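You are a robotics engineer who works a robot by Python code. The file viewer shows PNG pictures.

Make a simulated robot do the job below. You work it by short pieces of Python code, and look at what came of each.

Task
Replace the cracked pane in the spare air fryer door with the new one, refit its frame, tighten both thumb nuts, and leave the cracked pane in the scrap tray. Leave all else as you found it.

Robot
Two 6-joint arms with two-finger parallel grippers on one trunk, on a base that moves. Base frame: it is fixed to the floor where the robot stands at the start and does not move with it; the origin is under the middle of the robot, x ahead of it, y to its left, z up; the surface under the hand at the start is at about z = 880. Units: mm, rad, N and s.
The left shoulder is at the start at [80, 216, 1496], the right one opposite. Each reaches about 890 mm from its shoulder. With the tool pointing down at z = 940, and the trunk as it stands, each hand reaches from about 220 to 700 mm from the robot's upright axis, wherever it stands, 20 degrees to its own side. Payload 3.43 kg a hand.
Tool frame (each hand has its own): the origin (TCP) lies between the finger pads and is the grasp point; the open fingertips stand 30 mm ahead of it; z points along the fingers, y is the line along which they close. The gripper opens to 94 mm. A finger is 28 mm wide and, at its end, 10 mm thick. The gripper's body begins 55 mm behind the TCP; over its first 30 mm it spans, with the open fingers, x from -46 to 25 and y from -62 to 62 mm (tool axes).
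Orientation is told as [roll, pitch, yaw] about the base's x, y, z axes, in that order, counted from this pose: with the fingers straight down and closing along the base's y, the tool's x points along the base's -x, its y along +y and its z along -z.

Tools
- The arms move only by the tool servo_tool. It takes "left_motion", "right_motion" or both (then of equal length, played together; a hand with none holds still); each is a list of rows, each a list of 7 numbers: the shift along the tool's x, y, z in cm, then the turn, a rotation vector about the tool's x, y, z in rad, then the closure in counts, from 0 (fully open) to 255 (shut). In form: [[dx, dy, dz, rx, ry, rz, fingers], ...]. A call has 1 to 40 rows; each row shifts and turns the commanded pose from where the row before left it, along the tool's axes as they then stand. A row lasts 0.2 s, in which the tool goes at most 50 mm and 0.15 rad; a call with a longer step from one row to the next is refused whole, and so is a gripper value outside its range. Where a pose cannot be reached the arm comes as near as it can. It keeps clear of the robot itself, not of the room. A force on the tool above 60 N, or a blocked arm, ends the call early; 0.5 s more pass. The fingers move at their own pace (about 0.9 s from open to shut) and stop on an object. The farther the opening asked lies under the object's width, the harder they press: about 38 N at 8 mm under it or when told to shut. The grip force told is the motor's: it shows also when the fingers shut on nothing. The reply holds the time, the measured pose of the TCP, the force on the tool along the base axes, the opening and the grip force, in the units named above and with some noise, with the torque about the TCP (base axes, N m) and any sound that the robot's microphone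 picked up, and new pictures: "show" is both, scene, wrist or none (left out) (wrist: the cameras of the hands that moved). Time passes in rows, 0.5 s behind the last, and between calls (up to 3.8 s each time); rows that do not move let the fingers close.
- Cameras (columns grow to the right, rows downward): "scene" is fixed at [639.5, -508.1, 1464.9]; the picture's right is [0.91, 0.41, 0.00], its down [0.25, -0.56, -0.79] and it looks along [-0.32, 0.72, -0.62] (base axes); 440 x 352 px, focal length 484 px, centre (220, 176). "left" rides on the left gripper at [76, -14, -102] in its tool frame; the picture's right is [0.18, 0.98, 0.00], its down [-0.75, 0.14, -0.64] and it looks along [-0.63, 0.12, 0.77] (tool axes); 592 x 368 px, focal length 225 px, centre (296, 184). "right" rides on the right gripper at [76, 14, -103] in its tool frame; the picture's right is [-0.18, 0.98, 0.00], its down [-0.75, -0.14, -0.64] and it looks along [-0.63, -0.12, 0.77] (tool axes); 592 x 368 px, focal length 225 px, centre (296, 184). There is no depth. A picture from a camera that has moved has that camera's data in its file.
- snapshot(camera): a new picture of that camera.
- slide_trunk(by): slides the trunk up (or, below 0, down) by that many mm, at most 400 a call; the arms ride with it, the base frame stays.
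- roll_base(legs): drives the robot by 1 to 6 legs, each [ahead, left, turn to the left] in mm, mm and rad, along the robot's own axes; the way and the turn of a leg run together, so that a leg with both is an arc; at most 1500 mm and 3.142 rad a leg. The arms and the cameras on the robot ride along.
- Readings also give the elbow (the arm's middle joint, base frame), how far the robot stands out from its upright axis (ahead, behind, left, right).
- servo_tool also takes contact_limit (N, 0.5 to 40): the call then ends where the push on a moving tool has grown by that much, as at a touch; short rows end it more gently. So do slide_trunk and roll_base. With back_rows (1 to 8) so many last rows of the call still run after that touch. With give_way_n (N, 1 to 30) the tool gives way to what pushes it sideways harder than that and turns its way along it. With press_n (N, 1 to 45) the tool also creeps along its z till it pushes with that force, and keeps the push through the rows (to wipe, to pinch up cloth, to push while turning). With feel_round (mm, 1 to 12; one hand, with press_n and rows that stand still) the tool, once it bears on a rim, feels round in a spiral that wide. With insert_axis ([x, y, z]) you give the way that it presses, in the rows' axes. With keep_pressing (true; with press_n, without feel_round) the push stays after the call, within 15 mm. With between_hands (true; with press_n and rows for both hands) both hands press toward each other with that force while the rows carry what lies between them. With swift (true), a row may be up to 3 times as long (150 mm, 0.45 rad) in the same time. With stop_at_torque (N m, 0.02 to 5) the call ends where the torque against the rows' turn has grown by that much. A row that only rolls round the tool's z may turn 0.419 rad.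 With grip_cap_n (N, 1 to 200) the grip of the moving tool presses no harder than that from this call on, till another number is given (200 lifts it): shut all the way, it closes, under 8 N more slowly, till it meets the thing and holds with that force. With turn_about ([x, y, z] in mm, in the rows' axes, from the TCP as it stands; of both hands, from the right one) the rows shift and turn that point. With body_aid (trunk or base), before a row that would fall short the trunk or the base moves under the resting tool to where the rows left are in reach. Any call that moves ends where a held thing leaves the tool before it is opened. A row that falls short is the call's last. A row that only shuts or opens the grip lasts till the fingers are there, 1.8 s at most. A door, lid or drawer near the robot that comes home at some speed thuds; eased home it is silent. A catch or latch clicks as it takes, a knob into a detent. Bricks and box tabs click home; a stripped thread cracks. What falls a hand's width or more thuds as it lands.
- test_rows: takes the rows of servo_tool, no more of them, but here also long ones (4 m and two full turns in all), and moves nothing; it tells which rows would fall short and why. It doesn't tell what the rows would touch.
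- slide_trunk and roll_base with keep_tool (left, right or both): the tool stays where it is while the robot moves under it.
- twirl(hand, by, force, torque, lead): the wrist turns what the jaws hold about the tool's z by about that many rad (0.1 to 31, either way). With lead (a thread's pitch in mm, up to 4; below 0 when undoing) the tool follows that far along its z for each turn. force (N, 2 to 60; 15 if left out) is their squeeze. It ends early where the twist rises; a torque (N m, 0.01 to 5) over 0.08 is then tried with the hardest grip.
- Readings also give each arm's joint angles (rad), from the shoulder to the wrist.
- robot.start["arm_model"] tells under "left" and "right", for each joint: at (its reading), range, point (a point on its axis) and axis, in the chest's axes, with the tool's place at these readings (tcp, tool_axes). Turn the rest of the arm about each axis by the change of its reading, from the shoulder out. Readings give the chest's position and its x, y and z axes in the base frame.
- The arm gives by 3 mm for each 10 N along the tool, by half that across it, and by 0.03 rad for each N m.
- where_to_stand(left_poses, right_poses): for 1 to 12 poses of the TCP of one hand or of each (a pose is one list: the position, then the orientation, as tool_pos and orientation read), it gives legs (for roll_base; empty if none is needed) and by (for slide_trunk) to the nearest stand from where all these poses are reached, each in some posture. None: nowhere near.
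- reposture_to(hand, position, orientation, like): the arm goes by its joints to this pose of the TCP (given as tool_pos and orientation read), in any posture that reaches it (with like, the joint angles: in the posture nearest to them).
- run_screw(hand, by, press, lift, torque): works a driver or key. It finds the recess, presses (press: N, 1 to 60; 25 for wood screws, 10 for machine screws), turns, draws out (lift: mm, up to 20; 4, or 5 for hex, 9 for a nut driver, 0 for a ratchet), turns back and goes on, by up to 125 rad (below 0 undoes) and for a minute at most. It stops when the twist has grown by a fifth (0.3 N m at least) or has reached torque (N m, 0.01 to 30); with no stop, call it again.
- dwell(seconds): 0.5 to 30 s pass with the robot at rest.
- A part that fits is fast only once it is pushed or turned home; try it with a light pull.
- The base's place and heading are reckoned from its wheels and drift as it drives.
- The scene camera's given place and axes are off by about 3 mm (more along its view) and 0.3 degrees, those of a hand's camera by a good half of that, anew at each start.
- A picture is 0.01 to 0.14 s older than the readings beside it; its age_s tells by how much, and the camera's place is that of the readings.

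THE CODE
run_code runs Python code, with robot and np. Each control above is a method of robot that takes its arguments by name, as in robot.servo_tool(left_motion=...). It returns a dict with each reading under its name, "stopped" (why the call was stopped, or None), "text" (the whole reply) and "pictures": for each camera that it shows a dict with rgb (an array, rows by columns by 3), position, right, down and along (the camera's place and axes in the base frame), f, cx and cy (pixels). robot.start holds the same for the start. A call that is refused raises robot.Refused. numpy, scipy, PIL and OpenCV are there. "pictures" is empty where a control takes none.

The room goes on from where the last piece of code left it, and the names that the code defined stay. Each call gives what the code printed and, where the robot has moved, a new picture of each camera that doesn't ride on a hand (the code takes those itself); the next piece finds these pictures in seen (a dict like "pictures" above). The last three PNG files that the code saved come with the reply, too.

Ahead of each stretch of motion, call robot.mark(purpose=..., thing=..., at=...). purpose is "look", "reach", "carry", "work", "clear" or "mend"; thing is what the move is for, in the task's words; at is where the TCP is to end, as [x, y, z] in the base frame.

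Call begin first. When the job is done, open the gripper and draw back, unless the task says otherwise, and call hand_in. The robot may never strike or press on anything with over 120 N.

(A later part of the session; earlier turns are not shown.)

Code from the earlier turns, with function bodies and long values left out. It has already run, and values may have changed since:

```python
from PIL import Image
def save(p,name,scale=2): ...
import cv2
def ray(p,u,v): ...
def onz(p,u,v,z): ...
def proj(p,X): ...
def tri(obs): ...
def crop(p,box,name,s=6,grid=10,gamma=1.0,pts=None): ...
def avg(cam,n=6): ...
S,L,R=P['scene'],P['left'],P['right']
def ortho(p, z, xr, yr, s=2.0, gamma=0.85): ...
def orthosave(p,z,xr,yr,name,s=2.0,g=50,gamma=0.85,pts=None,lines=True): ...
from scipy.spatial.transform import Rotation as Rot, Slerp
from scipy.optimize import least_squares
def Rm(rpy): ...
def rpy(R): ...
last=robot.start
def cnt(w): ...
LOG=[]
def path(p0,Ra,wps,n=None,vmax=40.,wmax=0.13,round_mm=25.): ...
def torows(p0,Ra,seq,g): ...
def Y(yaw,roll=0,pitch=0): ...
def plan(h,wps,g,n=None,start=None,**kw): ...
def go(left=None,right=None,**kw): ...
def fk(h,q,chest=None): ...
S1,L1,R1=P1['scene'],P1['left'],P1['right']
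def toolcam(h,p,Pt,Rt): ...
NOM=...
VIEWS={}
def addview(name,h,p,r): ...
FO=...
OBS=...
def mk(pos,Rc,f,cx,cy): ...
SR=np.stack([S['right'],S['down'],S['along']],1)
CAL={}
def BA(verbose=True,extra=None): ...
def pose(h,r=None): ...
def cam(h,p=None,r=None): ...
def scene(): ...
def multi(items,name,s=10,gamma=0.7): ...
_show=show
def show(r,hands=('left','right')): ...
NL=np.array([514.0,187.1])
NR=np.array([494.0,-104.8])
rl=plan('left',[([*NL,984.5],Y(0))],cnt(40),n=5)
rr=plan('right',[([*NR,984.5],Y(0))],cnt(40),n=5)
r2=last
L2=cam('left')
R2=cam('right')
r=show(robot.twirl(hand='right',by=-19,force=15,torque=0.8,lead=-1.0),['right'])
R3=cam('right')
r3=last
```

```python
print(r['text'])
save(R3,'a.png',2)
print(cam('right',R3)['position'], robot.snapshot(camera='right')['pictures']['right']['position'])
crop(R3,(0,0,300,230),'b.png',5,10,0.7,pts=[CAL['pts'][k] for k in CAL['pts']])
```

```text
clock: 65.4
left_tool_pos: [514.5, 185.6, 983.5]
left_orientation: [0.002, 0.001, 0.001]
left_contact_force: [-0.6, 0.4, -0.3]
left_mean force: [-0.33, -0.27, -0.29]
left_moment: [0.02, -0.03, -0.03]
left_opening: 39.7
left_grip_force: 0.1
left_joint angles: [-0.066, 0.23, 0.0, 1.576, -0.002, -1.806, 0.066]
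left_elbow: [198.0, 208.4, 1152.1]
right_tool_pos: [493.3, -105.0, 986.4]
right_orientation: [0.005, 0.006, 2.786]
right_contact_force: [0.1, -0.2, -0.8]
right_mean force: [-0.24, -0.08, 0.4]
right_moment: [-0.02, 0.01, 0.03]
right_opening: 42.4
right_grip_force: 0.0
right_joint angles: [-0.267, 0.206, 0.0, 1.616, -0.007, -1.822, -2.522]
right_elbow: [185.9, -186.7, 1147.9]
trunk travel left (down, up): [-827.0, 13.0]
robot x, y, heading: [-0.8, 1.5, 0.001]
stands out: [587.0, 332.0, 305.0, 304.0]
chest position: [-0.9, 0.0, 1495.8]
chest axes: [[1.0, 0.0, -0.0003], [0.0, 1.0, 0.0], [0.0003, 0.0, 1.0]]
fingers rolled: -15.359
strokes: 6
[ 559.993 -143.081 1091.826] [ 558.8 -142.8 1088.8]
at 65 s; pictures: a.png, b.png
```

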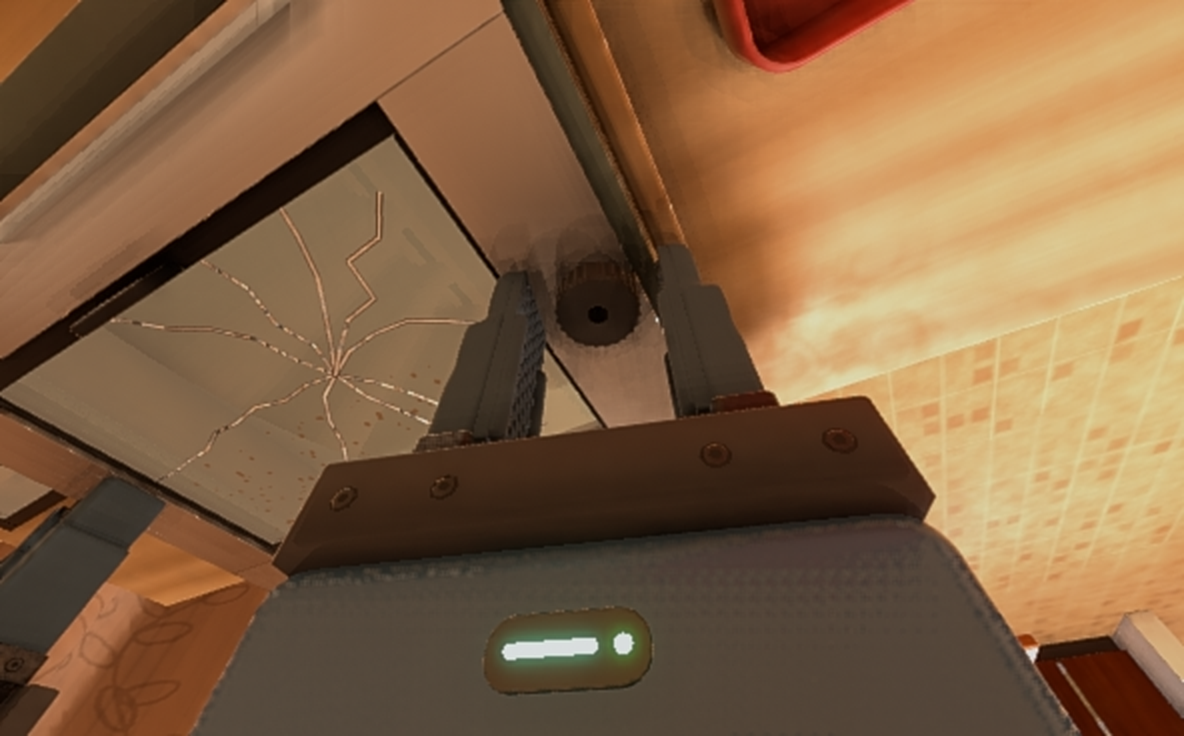

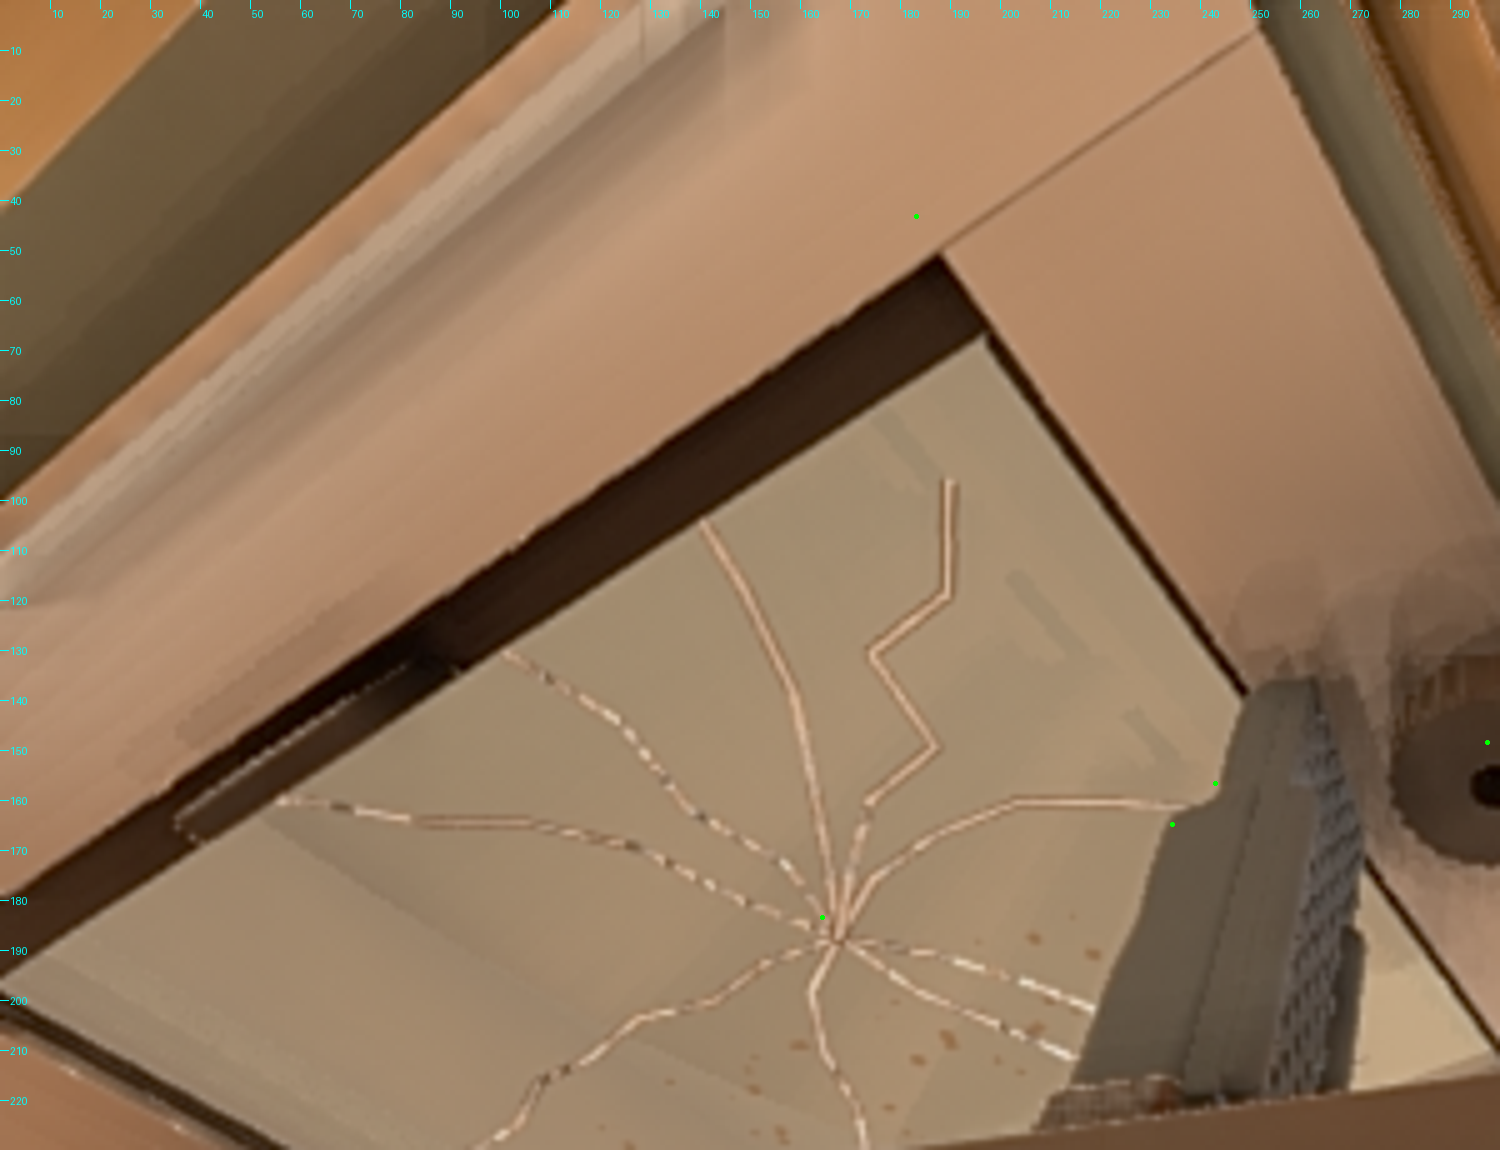

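```python
addview('R3','right',R3,r3)
OBS['FRi'].append(('R3',187.7,50.3));OBS['crack'].append(('R3',167.6,187.7))
OBS['nutR3']=[('R3',298.8,157.3),('R3',298.8,157.3)]
del OBS['nutR3']
crop(R2,(330,0,592,230),'a.png',6,10,0.7,pts=[CAL['pts'][k] for k in CAL['pts']])
crop(L2,(0,0,280,230),'b.png',6,10,0.7,pts=[CAL['pts'][k] for k in CAL['pts']])
for r in [robot.start]+LOG:
    for h in ['left','right']:
        p,A=pose(h,r); print(r['clock'],h,np.round(np.array(r[h+'_tool_pos'])-p,1),np.round(Rot.from_matrix(Rm(r[h+'_orientation'])@A.T).as_rotvec()*1000,1))
```

```text
0.0 left [ 0.4  0.9 -1.3] [-0.1  1.4  1. ]
0.0 right [ 0.   1.1 -1.9] [ 1.8 -1.8  0.1]
2.1 left [ 2.8  0.4 -1.3] [0.  1.5 0.3]
2.1 right [ 2.7 -0.5 -0.1] [ 3.6 -3.4  0.8]
3.5 left [ 0.8 -1.6 -0.9] [-0.2  0.5  0.5]
3.5 right [ 1.2  1.2 -0.6] [ 1.5 -4.1  0.6]
65.4 left [ 0.4 -1.6 -1.3] [-0.1  1.5  0.5]
65.4 right [ 2.1 -0.7 -0.6] [-0.2 -1.9 -1.2]
at 65 s; pictures: a.png, b.png
```

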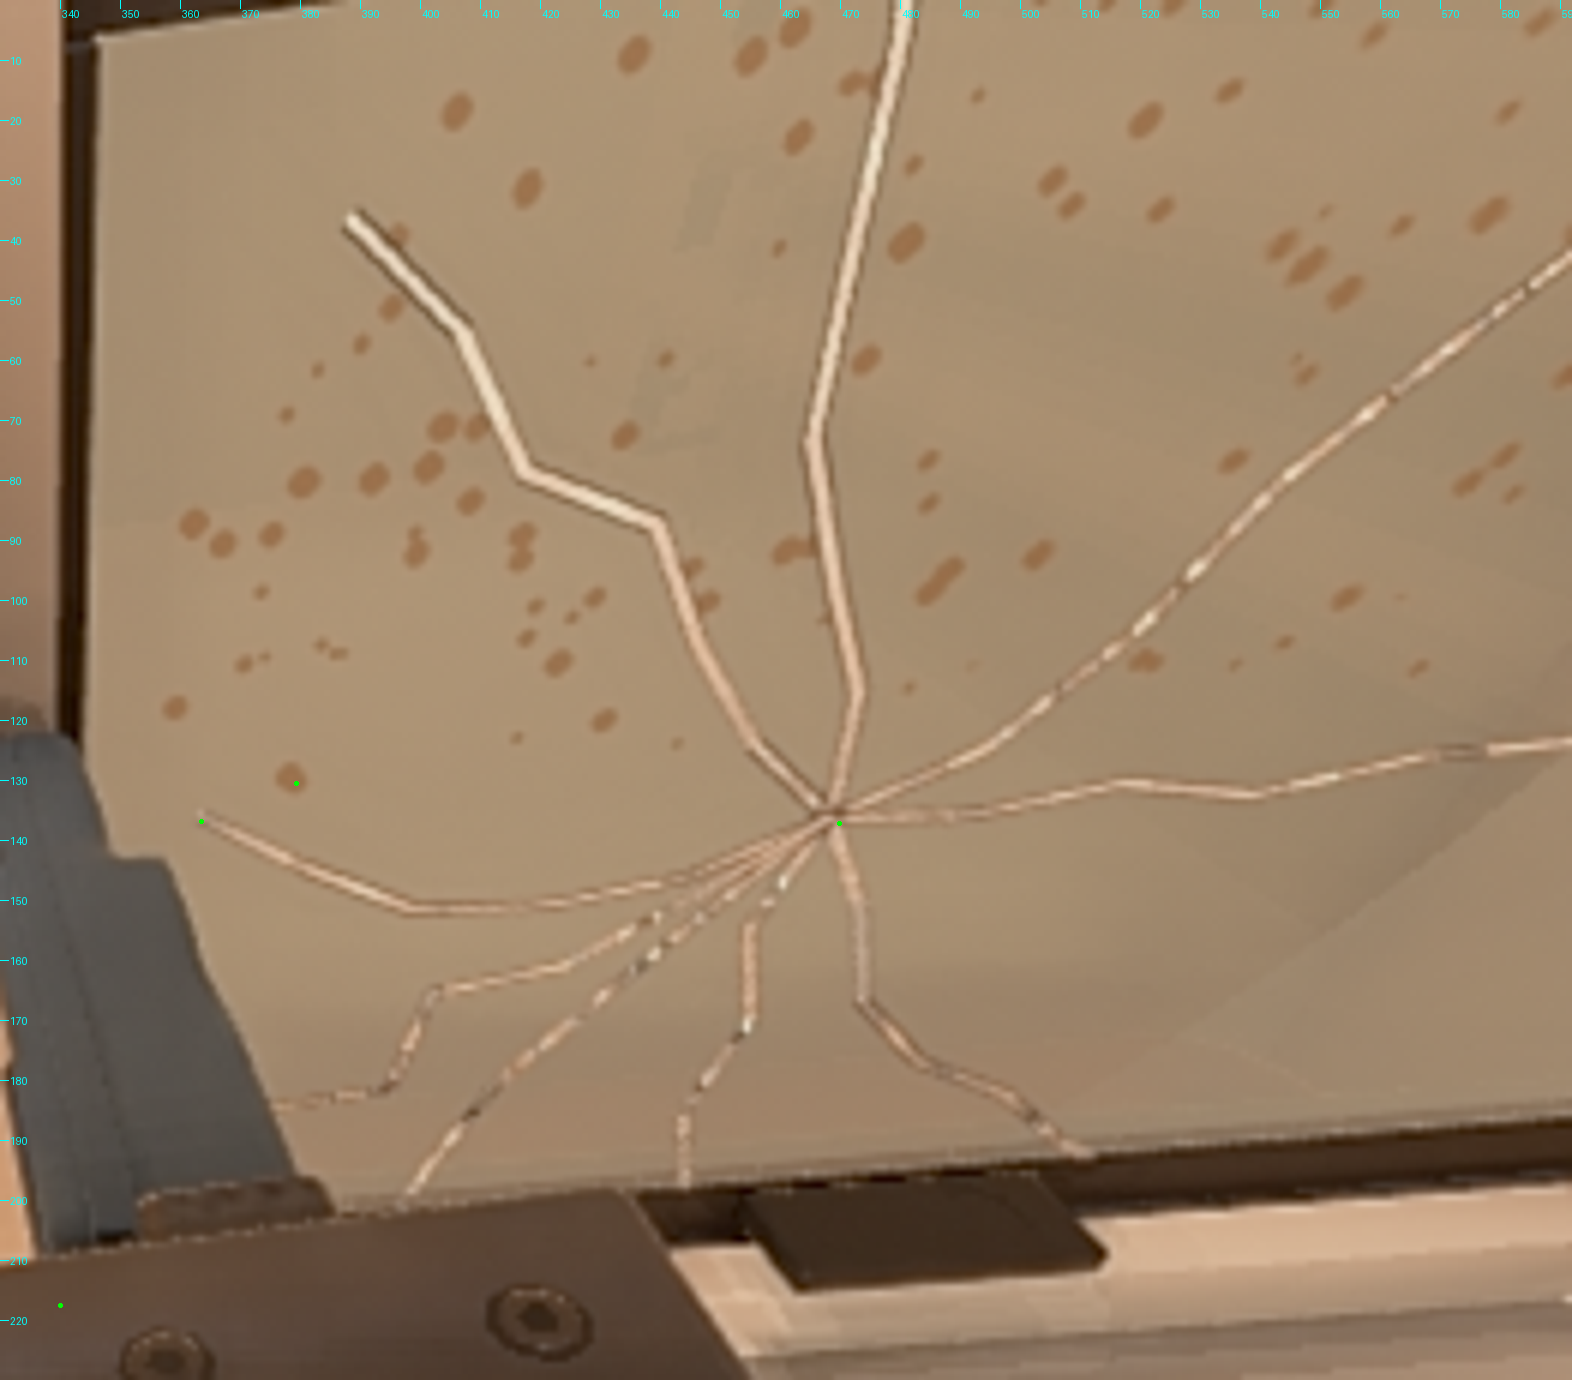

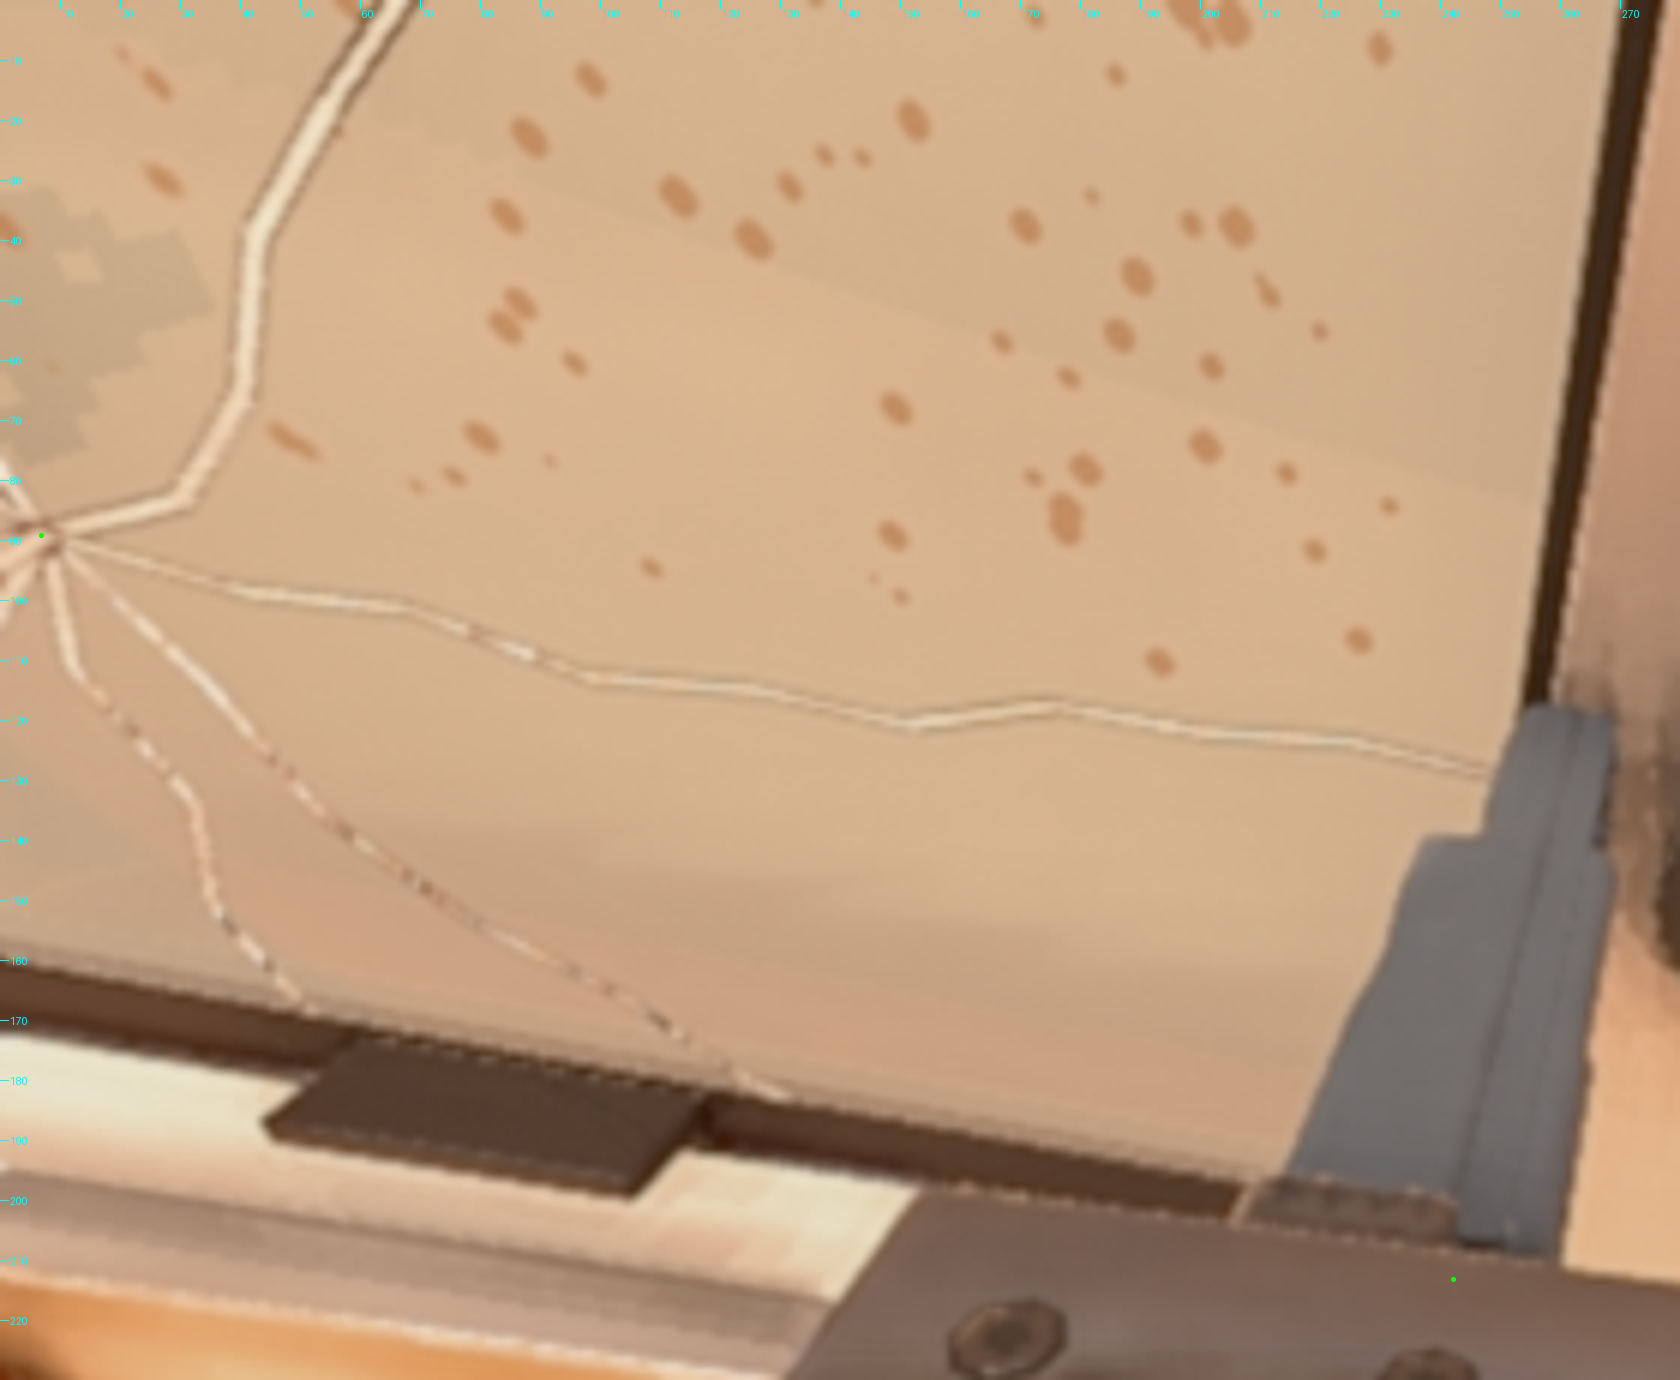

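```python
def viewcam(v):
    if v in CAL['cams']: return CAL['cams'][v]
    V=VIEWS[v];c=CAL['c'][V['h']];q=mk(V['Pt']+V['Rt']@c[0],V['Rt']@c[1],225.3,296,184);q['rgb']=V['p']['rgb'];return q
xr,yr,sc,zp=(425,585),(-85,160),3.0,945.5
def hp(v):
    o=ortho(viewcam(v),zp,xr,yr,sc,1.0).astype(np.float32); g=o[...,2]+o[...,1]
    return cv2.GaussianBlur(g,(0,0),1.5)-cv2.GaussianBlur(g,(0,0),6),g>5
vs=['R0','R1','R2','R3','L1','L2']
H={v:hp(v) for v in vs}
ref='R1'
cs=cv2.goodFeaturesToTrack(H[ref][0],80,0.02,25,blockSize=9)[:,0]
def o2w(c,r): return np.array([xr[1]-r/sc,yr[1]-c/sc,zp])
k=0
for n in [n for n in OBS if n.startswith('f_')]: del OBS[n]
for c,r_ in cs.astype(int):
    w=o2w(c,r_)
    if not(440<w[0]<565 and -68<w[1]<140): continue
    t=18;m=20
    if r_-t-m<0 or c-t-m<0 or r_+t+m>=H[ref][0].shape[0] or c+t+m>=H[ref][0].shape[1]: continue
    if not H[ref][1][r_-t:r_+t+1,c-t:c+t+1].all(): continue
    T=H[ref][0][r_-t:r_+t+1,c-t:c+t+1]; ob=[(ref,*proj(viewcam(ref),w))]
    for v in vs:
        if v==ref: continue
        M=cv2.matchTemplate(H[v][0][r_-t-m:r_+t+m+1,c-t-m:c+t+m+1],T,cv2.TM_CCOEFF_NORMED)
        i,j=np.unravel_index(M.argmax(),M.shape)
        if M[i,j]<0.85 or min(i,j)==0 or max(i,j)==2*m: continue
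        di=0.5*(M[i-1,j]-M[i+1,j])/(M[i-1,j]-2*M[i,j]+M[i+1,j]);dj=0.5*(M[i,j-1]-M[i,j+1])/(M[i,j-1]-2*M[i,j]+M[i,j+1])
        ob.append((v,*proj(viewcam(v),o2w(c+j-m+dj,r_+i-m+di))))
    if len(ob)>=3: OBS['f_%d'%k]=ob;k+=1
print(k,{v:sum(any(o[0]==v for o in OBS[n]) for n in OBS) for v in vs})
s=BA()
for i,v in enumerate(VIEWS): print(v,s.x[20+6*i:26+6*i])
```

```text
17 {'R0': 16, 'R1': 23, 'R2': 14, 'R3': 9, 'L1': 13, 'L2': 7}
cost 126.91987253150478 left [ 72.612 -14.819 -99.435] [1.764 0.817 2.023] right [  78.431   13.074 -104.945] [-0.421  1.673  3.152] scene [ 0.951  0.101 -0.357 -0.482 -0.622 -2.344] fing [ 0.337 -0.018]
nutL [513.9 187.  965.6] [('L0', -0.1, -0.0), ('L1', 0.1, 0.1), ('S', 0.4, 0.1), ('L2', 0.0, -0.1)]
nutR [ 493.5 -104.7  963.8] [('R0', 0.3, 0.3), ('R1', -0.2, -0.0), ('R2', -0.0, -0.2)]
FL [622.4 193.7 951. ] [('L0', 0.2, 0.3), ('L1', -0.2, -0.0), ('S', -0.6, -0.1)]
FR [ 600.3 -126.5  950.2] [('R0', 0.0, -0.2), ('R1', 0.0, 0.2), ('S', -0.0, 0.1)]
FRi [574.4 -82.2 951.2] [('R0', -0.4, -0.0), ('R1', 0.3, 0.1), ('S', 0.0, -0.0), ('R3', 0.0, 0.1)]
FLi [591.1 152.7 950.1] [('L0', -0.0, -0.2), ('S', 0.4, -0.0)]
crack [513.2  13.  946.4] [('R0', 0.2, -0.0), ('R1', -0.0, 0.3), ('L1', 0.0, -0.2), ('S', -0.1, -0.1), ('R3', -0.1, -0.3)]
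crackend [499.5 -59.8 945.4] [('R0', -0.1, -0.2), ('R1', 0.1, 0.2)]
spot [497.  -48.8 944.8] [('R0', -0.1, -0.2), ('R1', 0.1, 0.2)]
newNL [520.5 427.2 894.3] [('L0', -0.0, 0.0), ('L1', 0.0, -0.0), ('S', -0.0, 0.0)]
f_0 [515.4  15.1 944.6] [('R1', 0.1, 0.2), ('R0', -0.1, -0.2), ('R2', -0.1, -0.0)]
f_1 [488.7 -20.7 944.6] [('R1', 0.2, 0.1), ('R0', -0.1, -0.2), ('R2', -0.0, 0.1)]
f_2 [451.1 -39.5 940. ] [('R1', 0.8, 0.4), ('R0', -0.5, -3.4), ('R2', -0.1, 0.2)]
f_3 [495.8 -15.1 945.9] [('R1', -0.1, 0.1), ('R0', 0.3, -0.7), ('R2', -0.1, 0.2), ('R3', -0.0, -0.5)]
f_4 [485.8 -61.8 944.7] [('R1', 0.1, 0.0), ('R0', -0.2, -0.2), ('R2', 0.1, 0.1)]
f_5 [495.7  58.9 946.2] [('R1', 0.2, -0.2), ('R0', -13.2, 10.4), ('R2', 0.3, -0.3), ('R3', -0.2, 0.3), ('L1', 0.0, -0.2), ('L2', -0.1, 0.0)]
f_6 [472.2  83.  946.1] [('R1', -0.0, -0.1), ('L1', 0.0, -0.1), ('L2', -0.0, 0.1)]
f_7 [469.9  72.3 946.1] [('R1', -0.0, 0.0), ('L1', 0.1, -0.0), ('L2', -0.0, 0.0)]
f_8 [525.   19.4 945.7] [('R1', -0.0, 0.3), ('R0', 0.3, 0.1), ('R2', -0.2, -0.4)]
f_9 [485.1  25.2 946.2] [('R1', 0.0, 0.0), ('R2', -0.0, 0.0), ('R3', 0.1, 0.1), ('L1', 0.0, 0.0)]
f_10 [495.9 -49.4 944.7] [('R1', 0.1, 0.1), ('R0', -0.2, -0.3), ('R2', 0.1, 0.1)]
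f_11 [485.5  64.1 945.8] [('R1', -0.5, -0.2), ('R0', 2.2, 3.6), ('R3', 0.1, -0.2), ('L1', 0.0, -0.2), ('L2', 0.0, -0.1)]
f_12 [454.9  26.1 943.7] [('R1', 0.6, -0.3), ('R2', -0.4, -0.3), ('L1', -0.2, 9.1)]
f_13 [498.2  94.6 946. ] [('R1', -0.1, -0.1), ('R3', -0.3, 0.0), ('L1', 0.0, -0.2), ('L2', -0.0, 0.1)]
f_14 [487.7  15.3 946.2] [('R1', 0.1, -0.1), ('R2', -0.0, -0.1), ('R3', -0.0, -0.1), ('L1', -0.1, 0.1)]
f_15 [485.9  97.2 945.7] [('R1', -0.6, -0.1), ('R2', 0.5, 7.4), ('R3', 0.1, -0.1), ('L1', 0.1, -0.3), ('L2', 0.1, -0.1)]
f_16 [452.1 -55.9 964.1] [('R1', -1.7, -1.3), ('R0', 0.2, 0.5), ('R2', 0.2, 0.1)]
L0 [-0.004  0.02   0.049 -0.019 -0.025 -0.044]
R0 [-0.312 -0.288 -0.23  -0.299  0.582 -0.802]
L1 [-0.317 -0.128 -0.171 -0.004  0.265  0.155]
R1 [ 0.15   0.258  0.228 -0.404 -0.553  0.261]
L2 [-0.187 -0.191  0.042 -0.202  0.07  -0.021]
R2 [0.056 0.626 0.643 1.417 0.005 0.217]
R3 [ 3.13  -0.091 -0.404 -0.258 -0.207 -0.662]
at 65 s; pictures: none, as the robot has not moved
```

```python
for n in ['f_2','f_12','f_16']: del OBS[n]
for n,v in [('f_5','R0'),('f_11','R0'),('f_15','R2')]: OBS[n]=[o for o in OBS[n] if o[0]!=v]
RD={'L0':robot.start,'R0':robot.start,'L1':LOG[0],'R1':LOG[0],'L2':r2,'R2':r2,'R3':r3}
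for mode in ['fk','read','avg']:
    for v in VIEWS:
        h=VIEWS[v]['h'];r=RD[v];p,A=pose(h,r);p2,A2=np.array(r[h+'_tool_pos']),Rm(r[h+'_orientation'])
        w={'fk':0,'read':1,'avg':0.5}[mode]
        VIEWS[v]['Pt']=p+(p2-p)*w;VIEWS[v]['Rt']=Rot.from_rotvec(w*Rot.from_matrix(A2@A.T).as_rotvec()).as_matrix()@A
    s=BA(False);print(mode,s.cost,CAL['c']['left'][0],CAL['c']['right'][0],CAL['pts']['nutL'],CAL['pts']['nutR'],CAL['pts']['FL'],CAL['pts']['FR'])
    for i,v in enumerate(VIEWS): print('  ',v,s.x[20+6*i:26+6*i])
```

```text
fk 22.579934746704737 [ 72.683 -14.712 -99.498] [  78.348   13.058 -104.898] [513.779 186.993 965.752] [ 493.376 -104.68   963.905] [622.289 193.544 951.153] [ 600.131 -126.38   950.141]
   L0 [ 0.047  0.003  0.052 -0.059 -0.084 -0.008]
   R0 [-0.372 -0.213 -0.102 -0.254  0.482  0.325]
   L1 [-0.396 -0.101 -0.101  0.058  0.31  -0.101]
   R1 [ 0.191  0.202  0.105 -0.047 -0.36   0.039]
   L2 [-0.225 -0.2    0.046 -0.207  0.08  -0.002]
   R2 [ 0.084  0.674  0.483  0.554 -0.021  0.04 ]
   R3 [ 3.005 -0.115 -0.47  -0.237 -0.206 -1.256]
read 29.636847976309443 [ 72.728 -14.365 -99.576] [  78.154   13.083 -104.76 ] [514.858 186.624 964.357] [ 494.094 -104.385  963.936] [623.582 193.448 949.679] [ 600.803 -125.93   949.501]
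   L0 [ 0.247 -0.236  0.179 -0.407 -0.271 -0.112]
   R0 [ 0.361 -0.512  0.187 -0.069 -0.177 -0.561]
   L1 [-2.231 -0.82   0.087 -0.187  0.518  0.106]
   R1 [-1.385  0.666 -0.729 -0.26   0.327  0.537]
   L2 [-0.052  0.866 -0.135  0.086 -0.031  0.166]
   R2 [-0.002 -0.15   0.305  0.347  0.025  0.194]
   R3 [ 1.663  0.328 -0.142 -0.007 -0.267 -0.831]
avg 23.227478637631027 [ 72.697 -14.521 -99.554] [  78.219   13.089 -104.848] [514.389 186.733 965.059] [ 493.799 -104.597  964.059] [623.015 193.451 950.42 ] [ 600.521 -126.198  949.886]
   L0 [ 0.171 -0.122  0.122 -0.251 -0.204 -0.052]
   R0 [ 0.082 -0.382  0.056 -0.166  0.052 -0.211]
   L1 [-1.238 -0.509  0.01  -0.132  0.474 -0.008]
   R1 [-0.454  0.368 -0.252 -0.18   0.128  0.444]
   L2 [-0.069  0.241 -0.051 -0.026 -0.001  0.13 ]
   R2 [ 0.123  0.177  0.473  0.466 -0.02   0.085]
   R3 [ 2.394  0.078 -0.281 -0.127 -0.235 -1.053]
at 65 s; pictures: none, as the robot has not moved
```

```python
def pose(h,r=None):
    r=r or last
    p,A=fk(h,r[h+'_joint angles'],r['chest position']);p2,A2=np.array(r[h+'_tool_pos']),Rm(r[h+'_orientation'])
    return (p+p2)/2,Rot.from_rotvec(0.5*Rot.from_matrix(A2@A.T).as_rotvec()).as_matrix()@A
def addview(name,h,p,r):
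    Pt,Rt=pose(h,r); VIEWS[name]=dict(h=h,p=p,Pt=Pt,Rt=Rt); RD[name]=r
def onaxis(p,u,v,xy):
    o,d=ray(p,u,v); t=(np.array(xy)-o[:2])@d[:2]/(d[:2]@d[:2]); return o+t*d
print(onaxis(CAL['cams']['R3'],298.8,157.3,CAL['pts']['nutR'][:2]))
Sx=scene()
crop(Sx,(215,245,275,305),'a.png',14,10,0.6)
```

```text
[ 493.991 -104.257  967.978]
at 65 s; pictures: a.png
```

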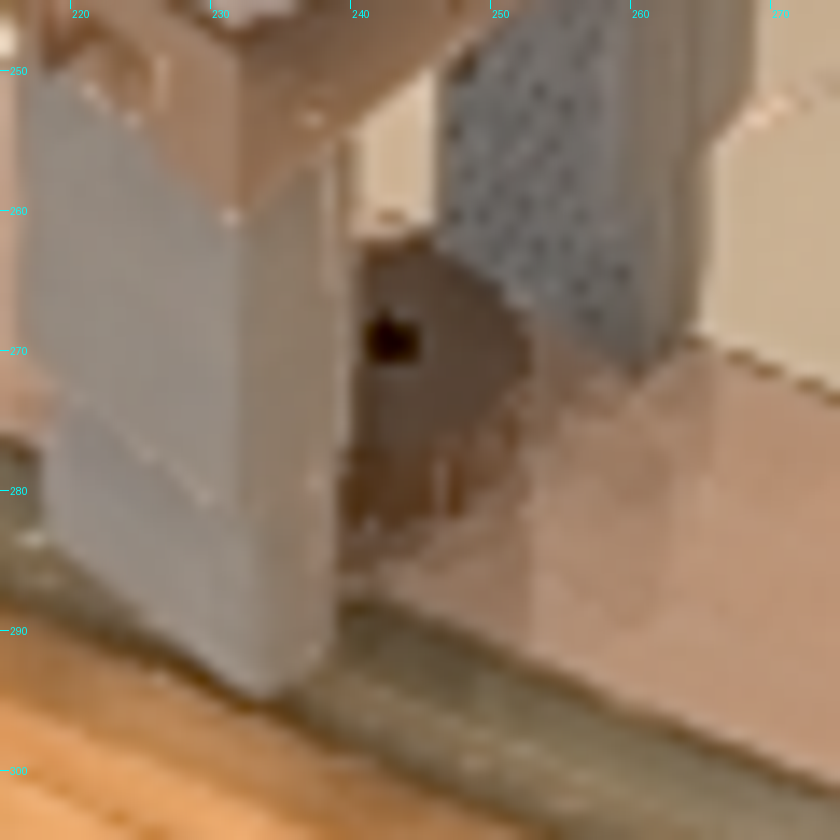

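```python
import time
print(onaxis(Sx,243,269.3,CAL['pts']['nutR'][:2]))
t0=time.time()
robot.mark(purpose='work',thing='right thumb nut',at=[*NR,994])
r=show(robot.twirl(hand='right',by=-31,force=15,lead=-1.5),['right'])
print(time.time()-t0)
R4=cam('right');r4=last;Sx=scene()
multi([(R4,(245,100,350,190)),(Sx,(200,230,290,320))],'a.png',7)
```

```text
[ 493.564 -104.682  967.817]
t 120.8 stopped: it has come off its thread and is still held chest [-1.1, 0.0, 1495.8]
  right [494.3, -104.2, 995.9] [0.003, -0.004, 2.791] F [-0.4, 0.0, -0.7] M [0.0, 0.03, -0.01] open 27.1 grip 13.3
  | fingers rolled: -12.566
  | strokes: 5
  | stopped: it has come off its thread and is still held
  fk right [ 493.4 -104.4  995.9] [ 0.002 -0.003  2.79 ]
41.52511811256409
at 121 s; pictures: scene, a.png
```

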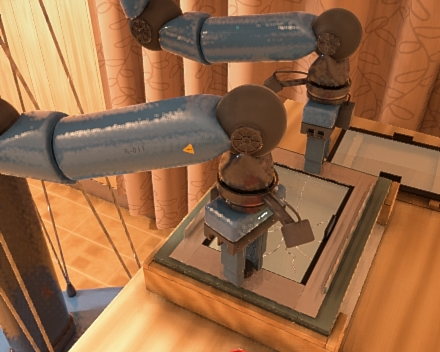

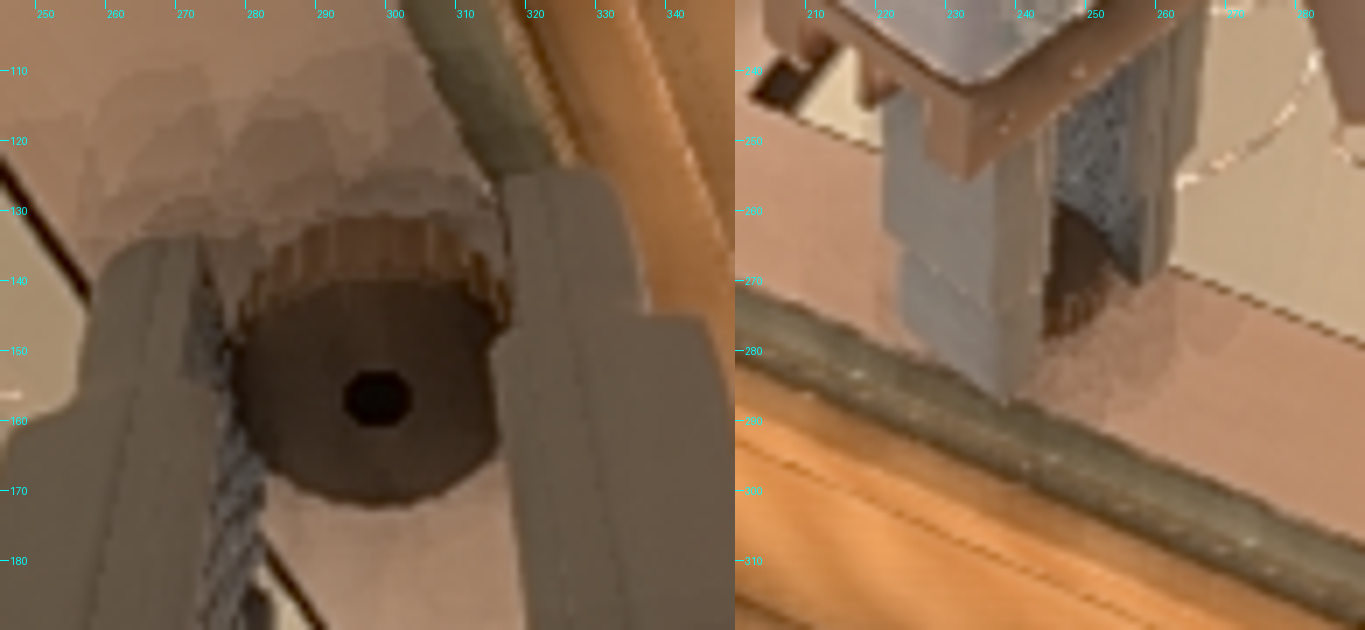

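```python
robot.mark(purpose='work',thing='left thumb nut',at=[*NL,994])
r=show(robot.twirl(hand='left',by=-31,force=15,torque=0.8,lead=-1.5))
L5=cam('left');r5=last;Sx=scene()
multi([(L5,(245,100,350,190)),(Sx,(270,115,360,205))],'a.png',7)
```

```text
t 182.7 stopped: None chest [-1.0, 0.1, 1495.8]
  left [514.8, 187.6, 987.8] [0.014, 0.003, 2.439] F [-0.2, -0.2, -0.1] M [0.01, 0.02, -0.02] open 42.1 grip 0.0
  right [494.5, -104.1, 995.5] [0.003, -0.005, 2.791] F [0.4, 0.7, 1.1] M [0.03, -0.02, 0.0] open 26.9 grip 36.2
  | fingers rolled: -15.01
  | strokes: 6
  fk left [514.4 187.6 987.8] [0.013 0.003 2.439]
  fk right [ 493.6 -104.3  995.4] [ 0.002 -0.004  2.79 ]
at 183 s; pictures: scene, a.png
```

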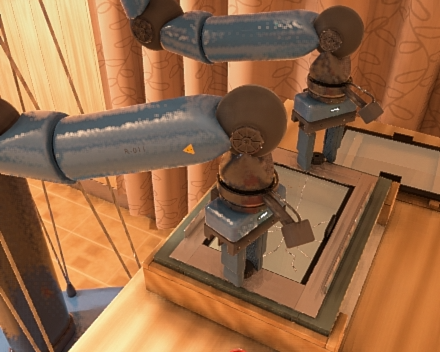

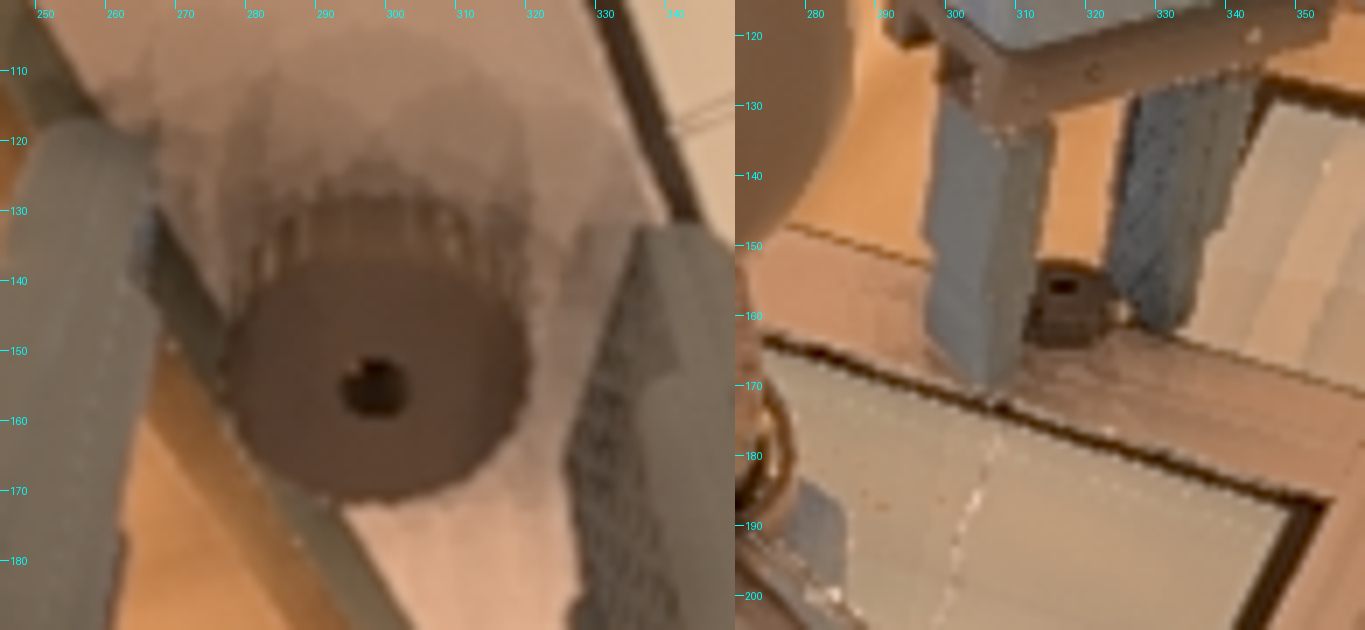

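```python
r=show(robot.twirl(hand='left',by=-31,force=15,lead=-1.5))
L6=cam('left');r6=last;Sx=scene()
multi([(L6,(245,100,350,190)),(Sx,(270,115,360,205))],'a.png',7)
save(L6,'b.png')
```

```text
t 237.4 stopped: it has come off its thread and is still held chest [-1.0, 0.1, 1495.8]
  left [514.5, 187.6, 995.3] [0.015, 0.008, 2.439] F [-0.3, 0.4, 0.3] M [-0.03, 0.0, -0.01] open 27.2 grip 13.5
  right [494.5, -104.1, 995.6] [0.003, -0.004, 2.791] F [-0.6, 0.1, -0.5] M [-0.02, 0.03, -0.02] open 26.9 grip 36.6
  | fingers rolled: -12.566
  | strokes: 5
  | stopped: it has come off its thread and is still held
  fk left [513.9 187.1 995.7] [0.015 0.008 2.438]
  fk right [ 493.6 -104.3  995.5] [ 0.002 -0.003  2.79 ]
at 237 s; pictures: scene, a.png, b.png
```

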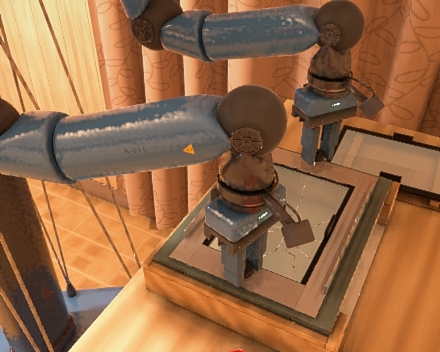

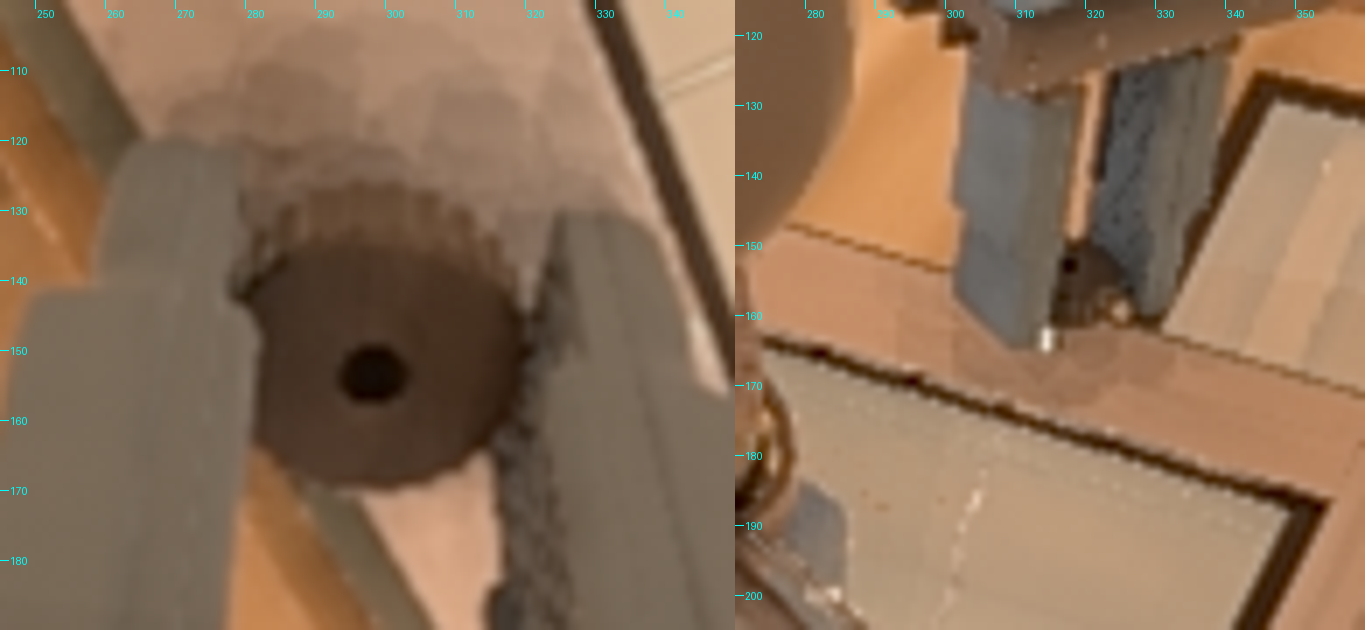

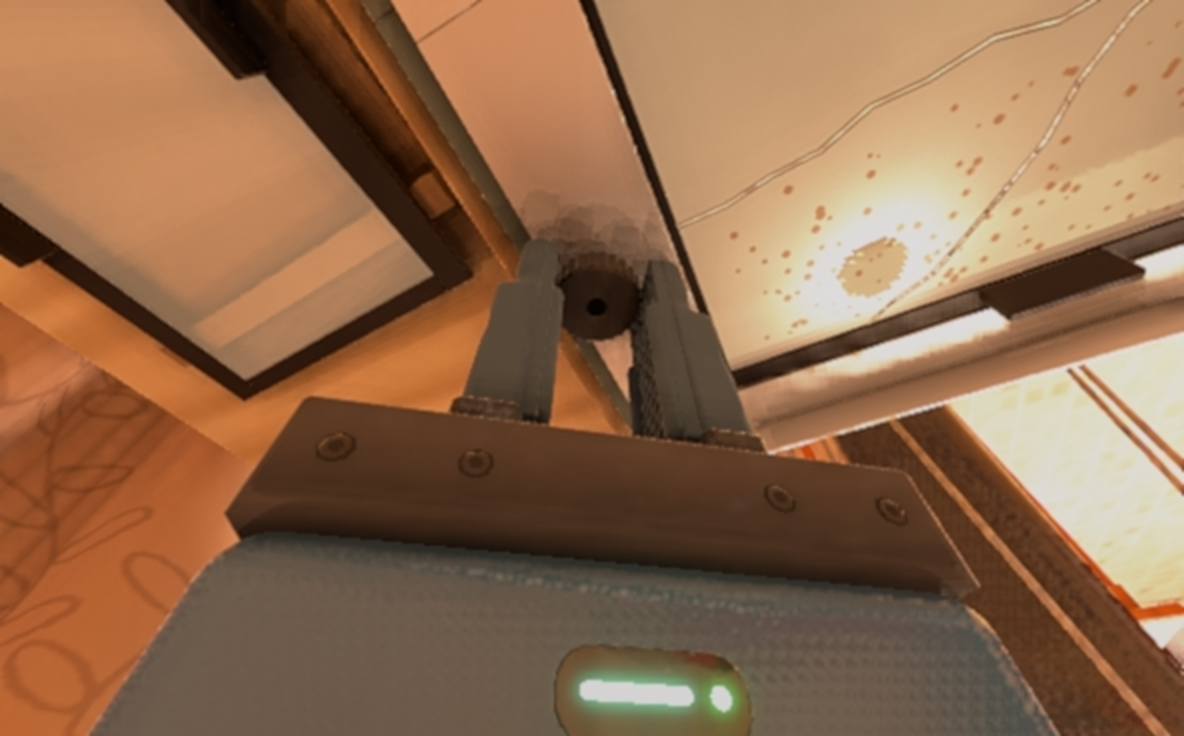

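```python
addview('L6','left',L6,r6);addview('R4','right',R4,r4)
STUD={'left':pose('left')[0][:2].copy(),'right':pose('right')[0][:2].copy()}
print(STUD)
PN={'left':np.array([452.,320]),'right':np.array([435.,-245])}
pl=pose('left')[0];pr=pose('right')[0]
rl=plan('left',[([pl[0],pl[1],1018],Y(2.35)),([456,312,1018],Y(1.75)),([*PN['left'],923],Y(1.5))],255,n=14,round_mm=18)
rr=plan('right',[([pr[0],pr[1],1018],Y(2.68)),([440,-233,1018],Y(1.95)),([*PN['right'],923],Y(1.45))],255,n=14,round_mm=18)
print(np.abs(np.array(rr)).max(0),np.abs(np.array(rl)).max(0))
print(robot.test_rows(left_motion=rl,right_motion=rr)['text'])
robot.mark(purpose='carry',thing='both thumb nuts',at=[*PN['right'],913])
go(rl,rr)
L7=cam('left');R7=cam('right');r7=last;S7=scene()
save(L7,'a.png');save(R7,'b.png');crop(S7,(130,110,440,352),'c.png',4,20,0.8)
```

```text
{'left': array([513.886, 187.134]), 'right': array([ 493.597, -104.319])}
[  1.248   2.091   2.121   0.001   0.002   0.112 255.   ] [  1.907   0.514   2.55    0.007   0.004   0.083 255.   ]
every row is in reach
t 240.6 stopped: None chest [-1.0, 0.0, 1495.8]
  left [453.1, 319.4, 922.6] [-0.004, 0.001, 1.504] F [0.3, -0.6, 0.6] M [-0.01, -0.01, -0.03] open 27.0 grip 36.2
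  right [434.4, -245.5, 921.5] [0.004, -0.002, 1.446] F [0.7, -0.3, 0.0] M [0.01, 0.03, -0.02] open 26.9 grip 36.5
  | left joints allow a turn about the tool's z of: [4.189, -1.745]
  | right joints allow a turn about the tool's z of: [4.538, -1.396]
  fk left [452.9 319.4 923.1] [-0.005  0.     1.503]
  fk right [ 434.  -245.7  921.9] [ 0.003 -0.002  1.446]
at 241 s; pictures: scene, a.png, b.png, c.png
```

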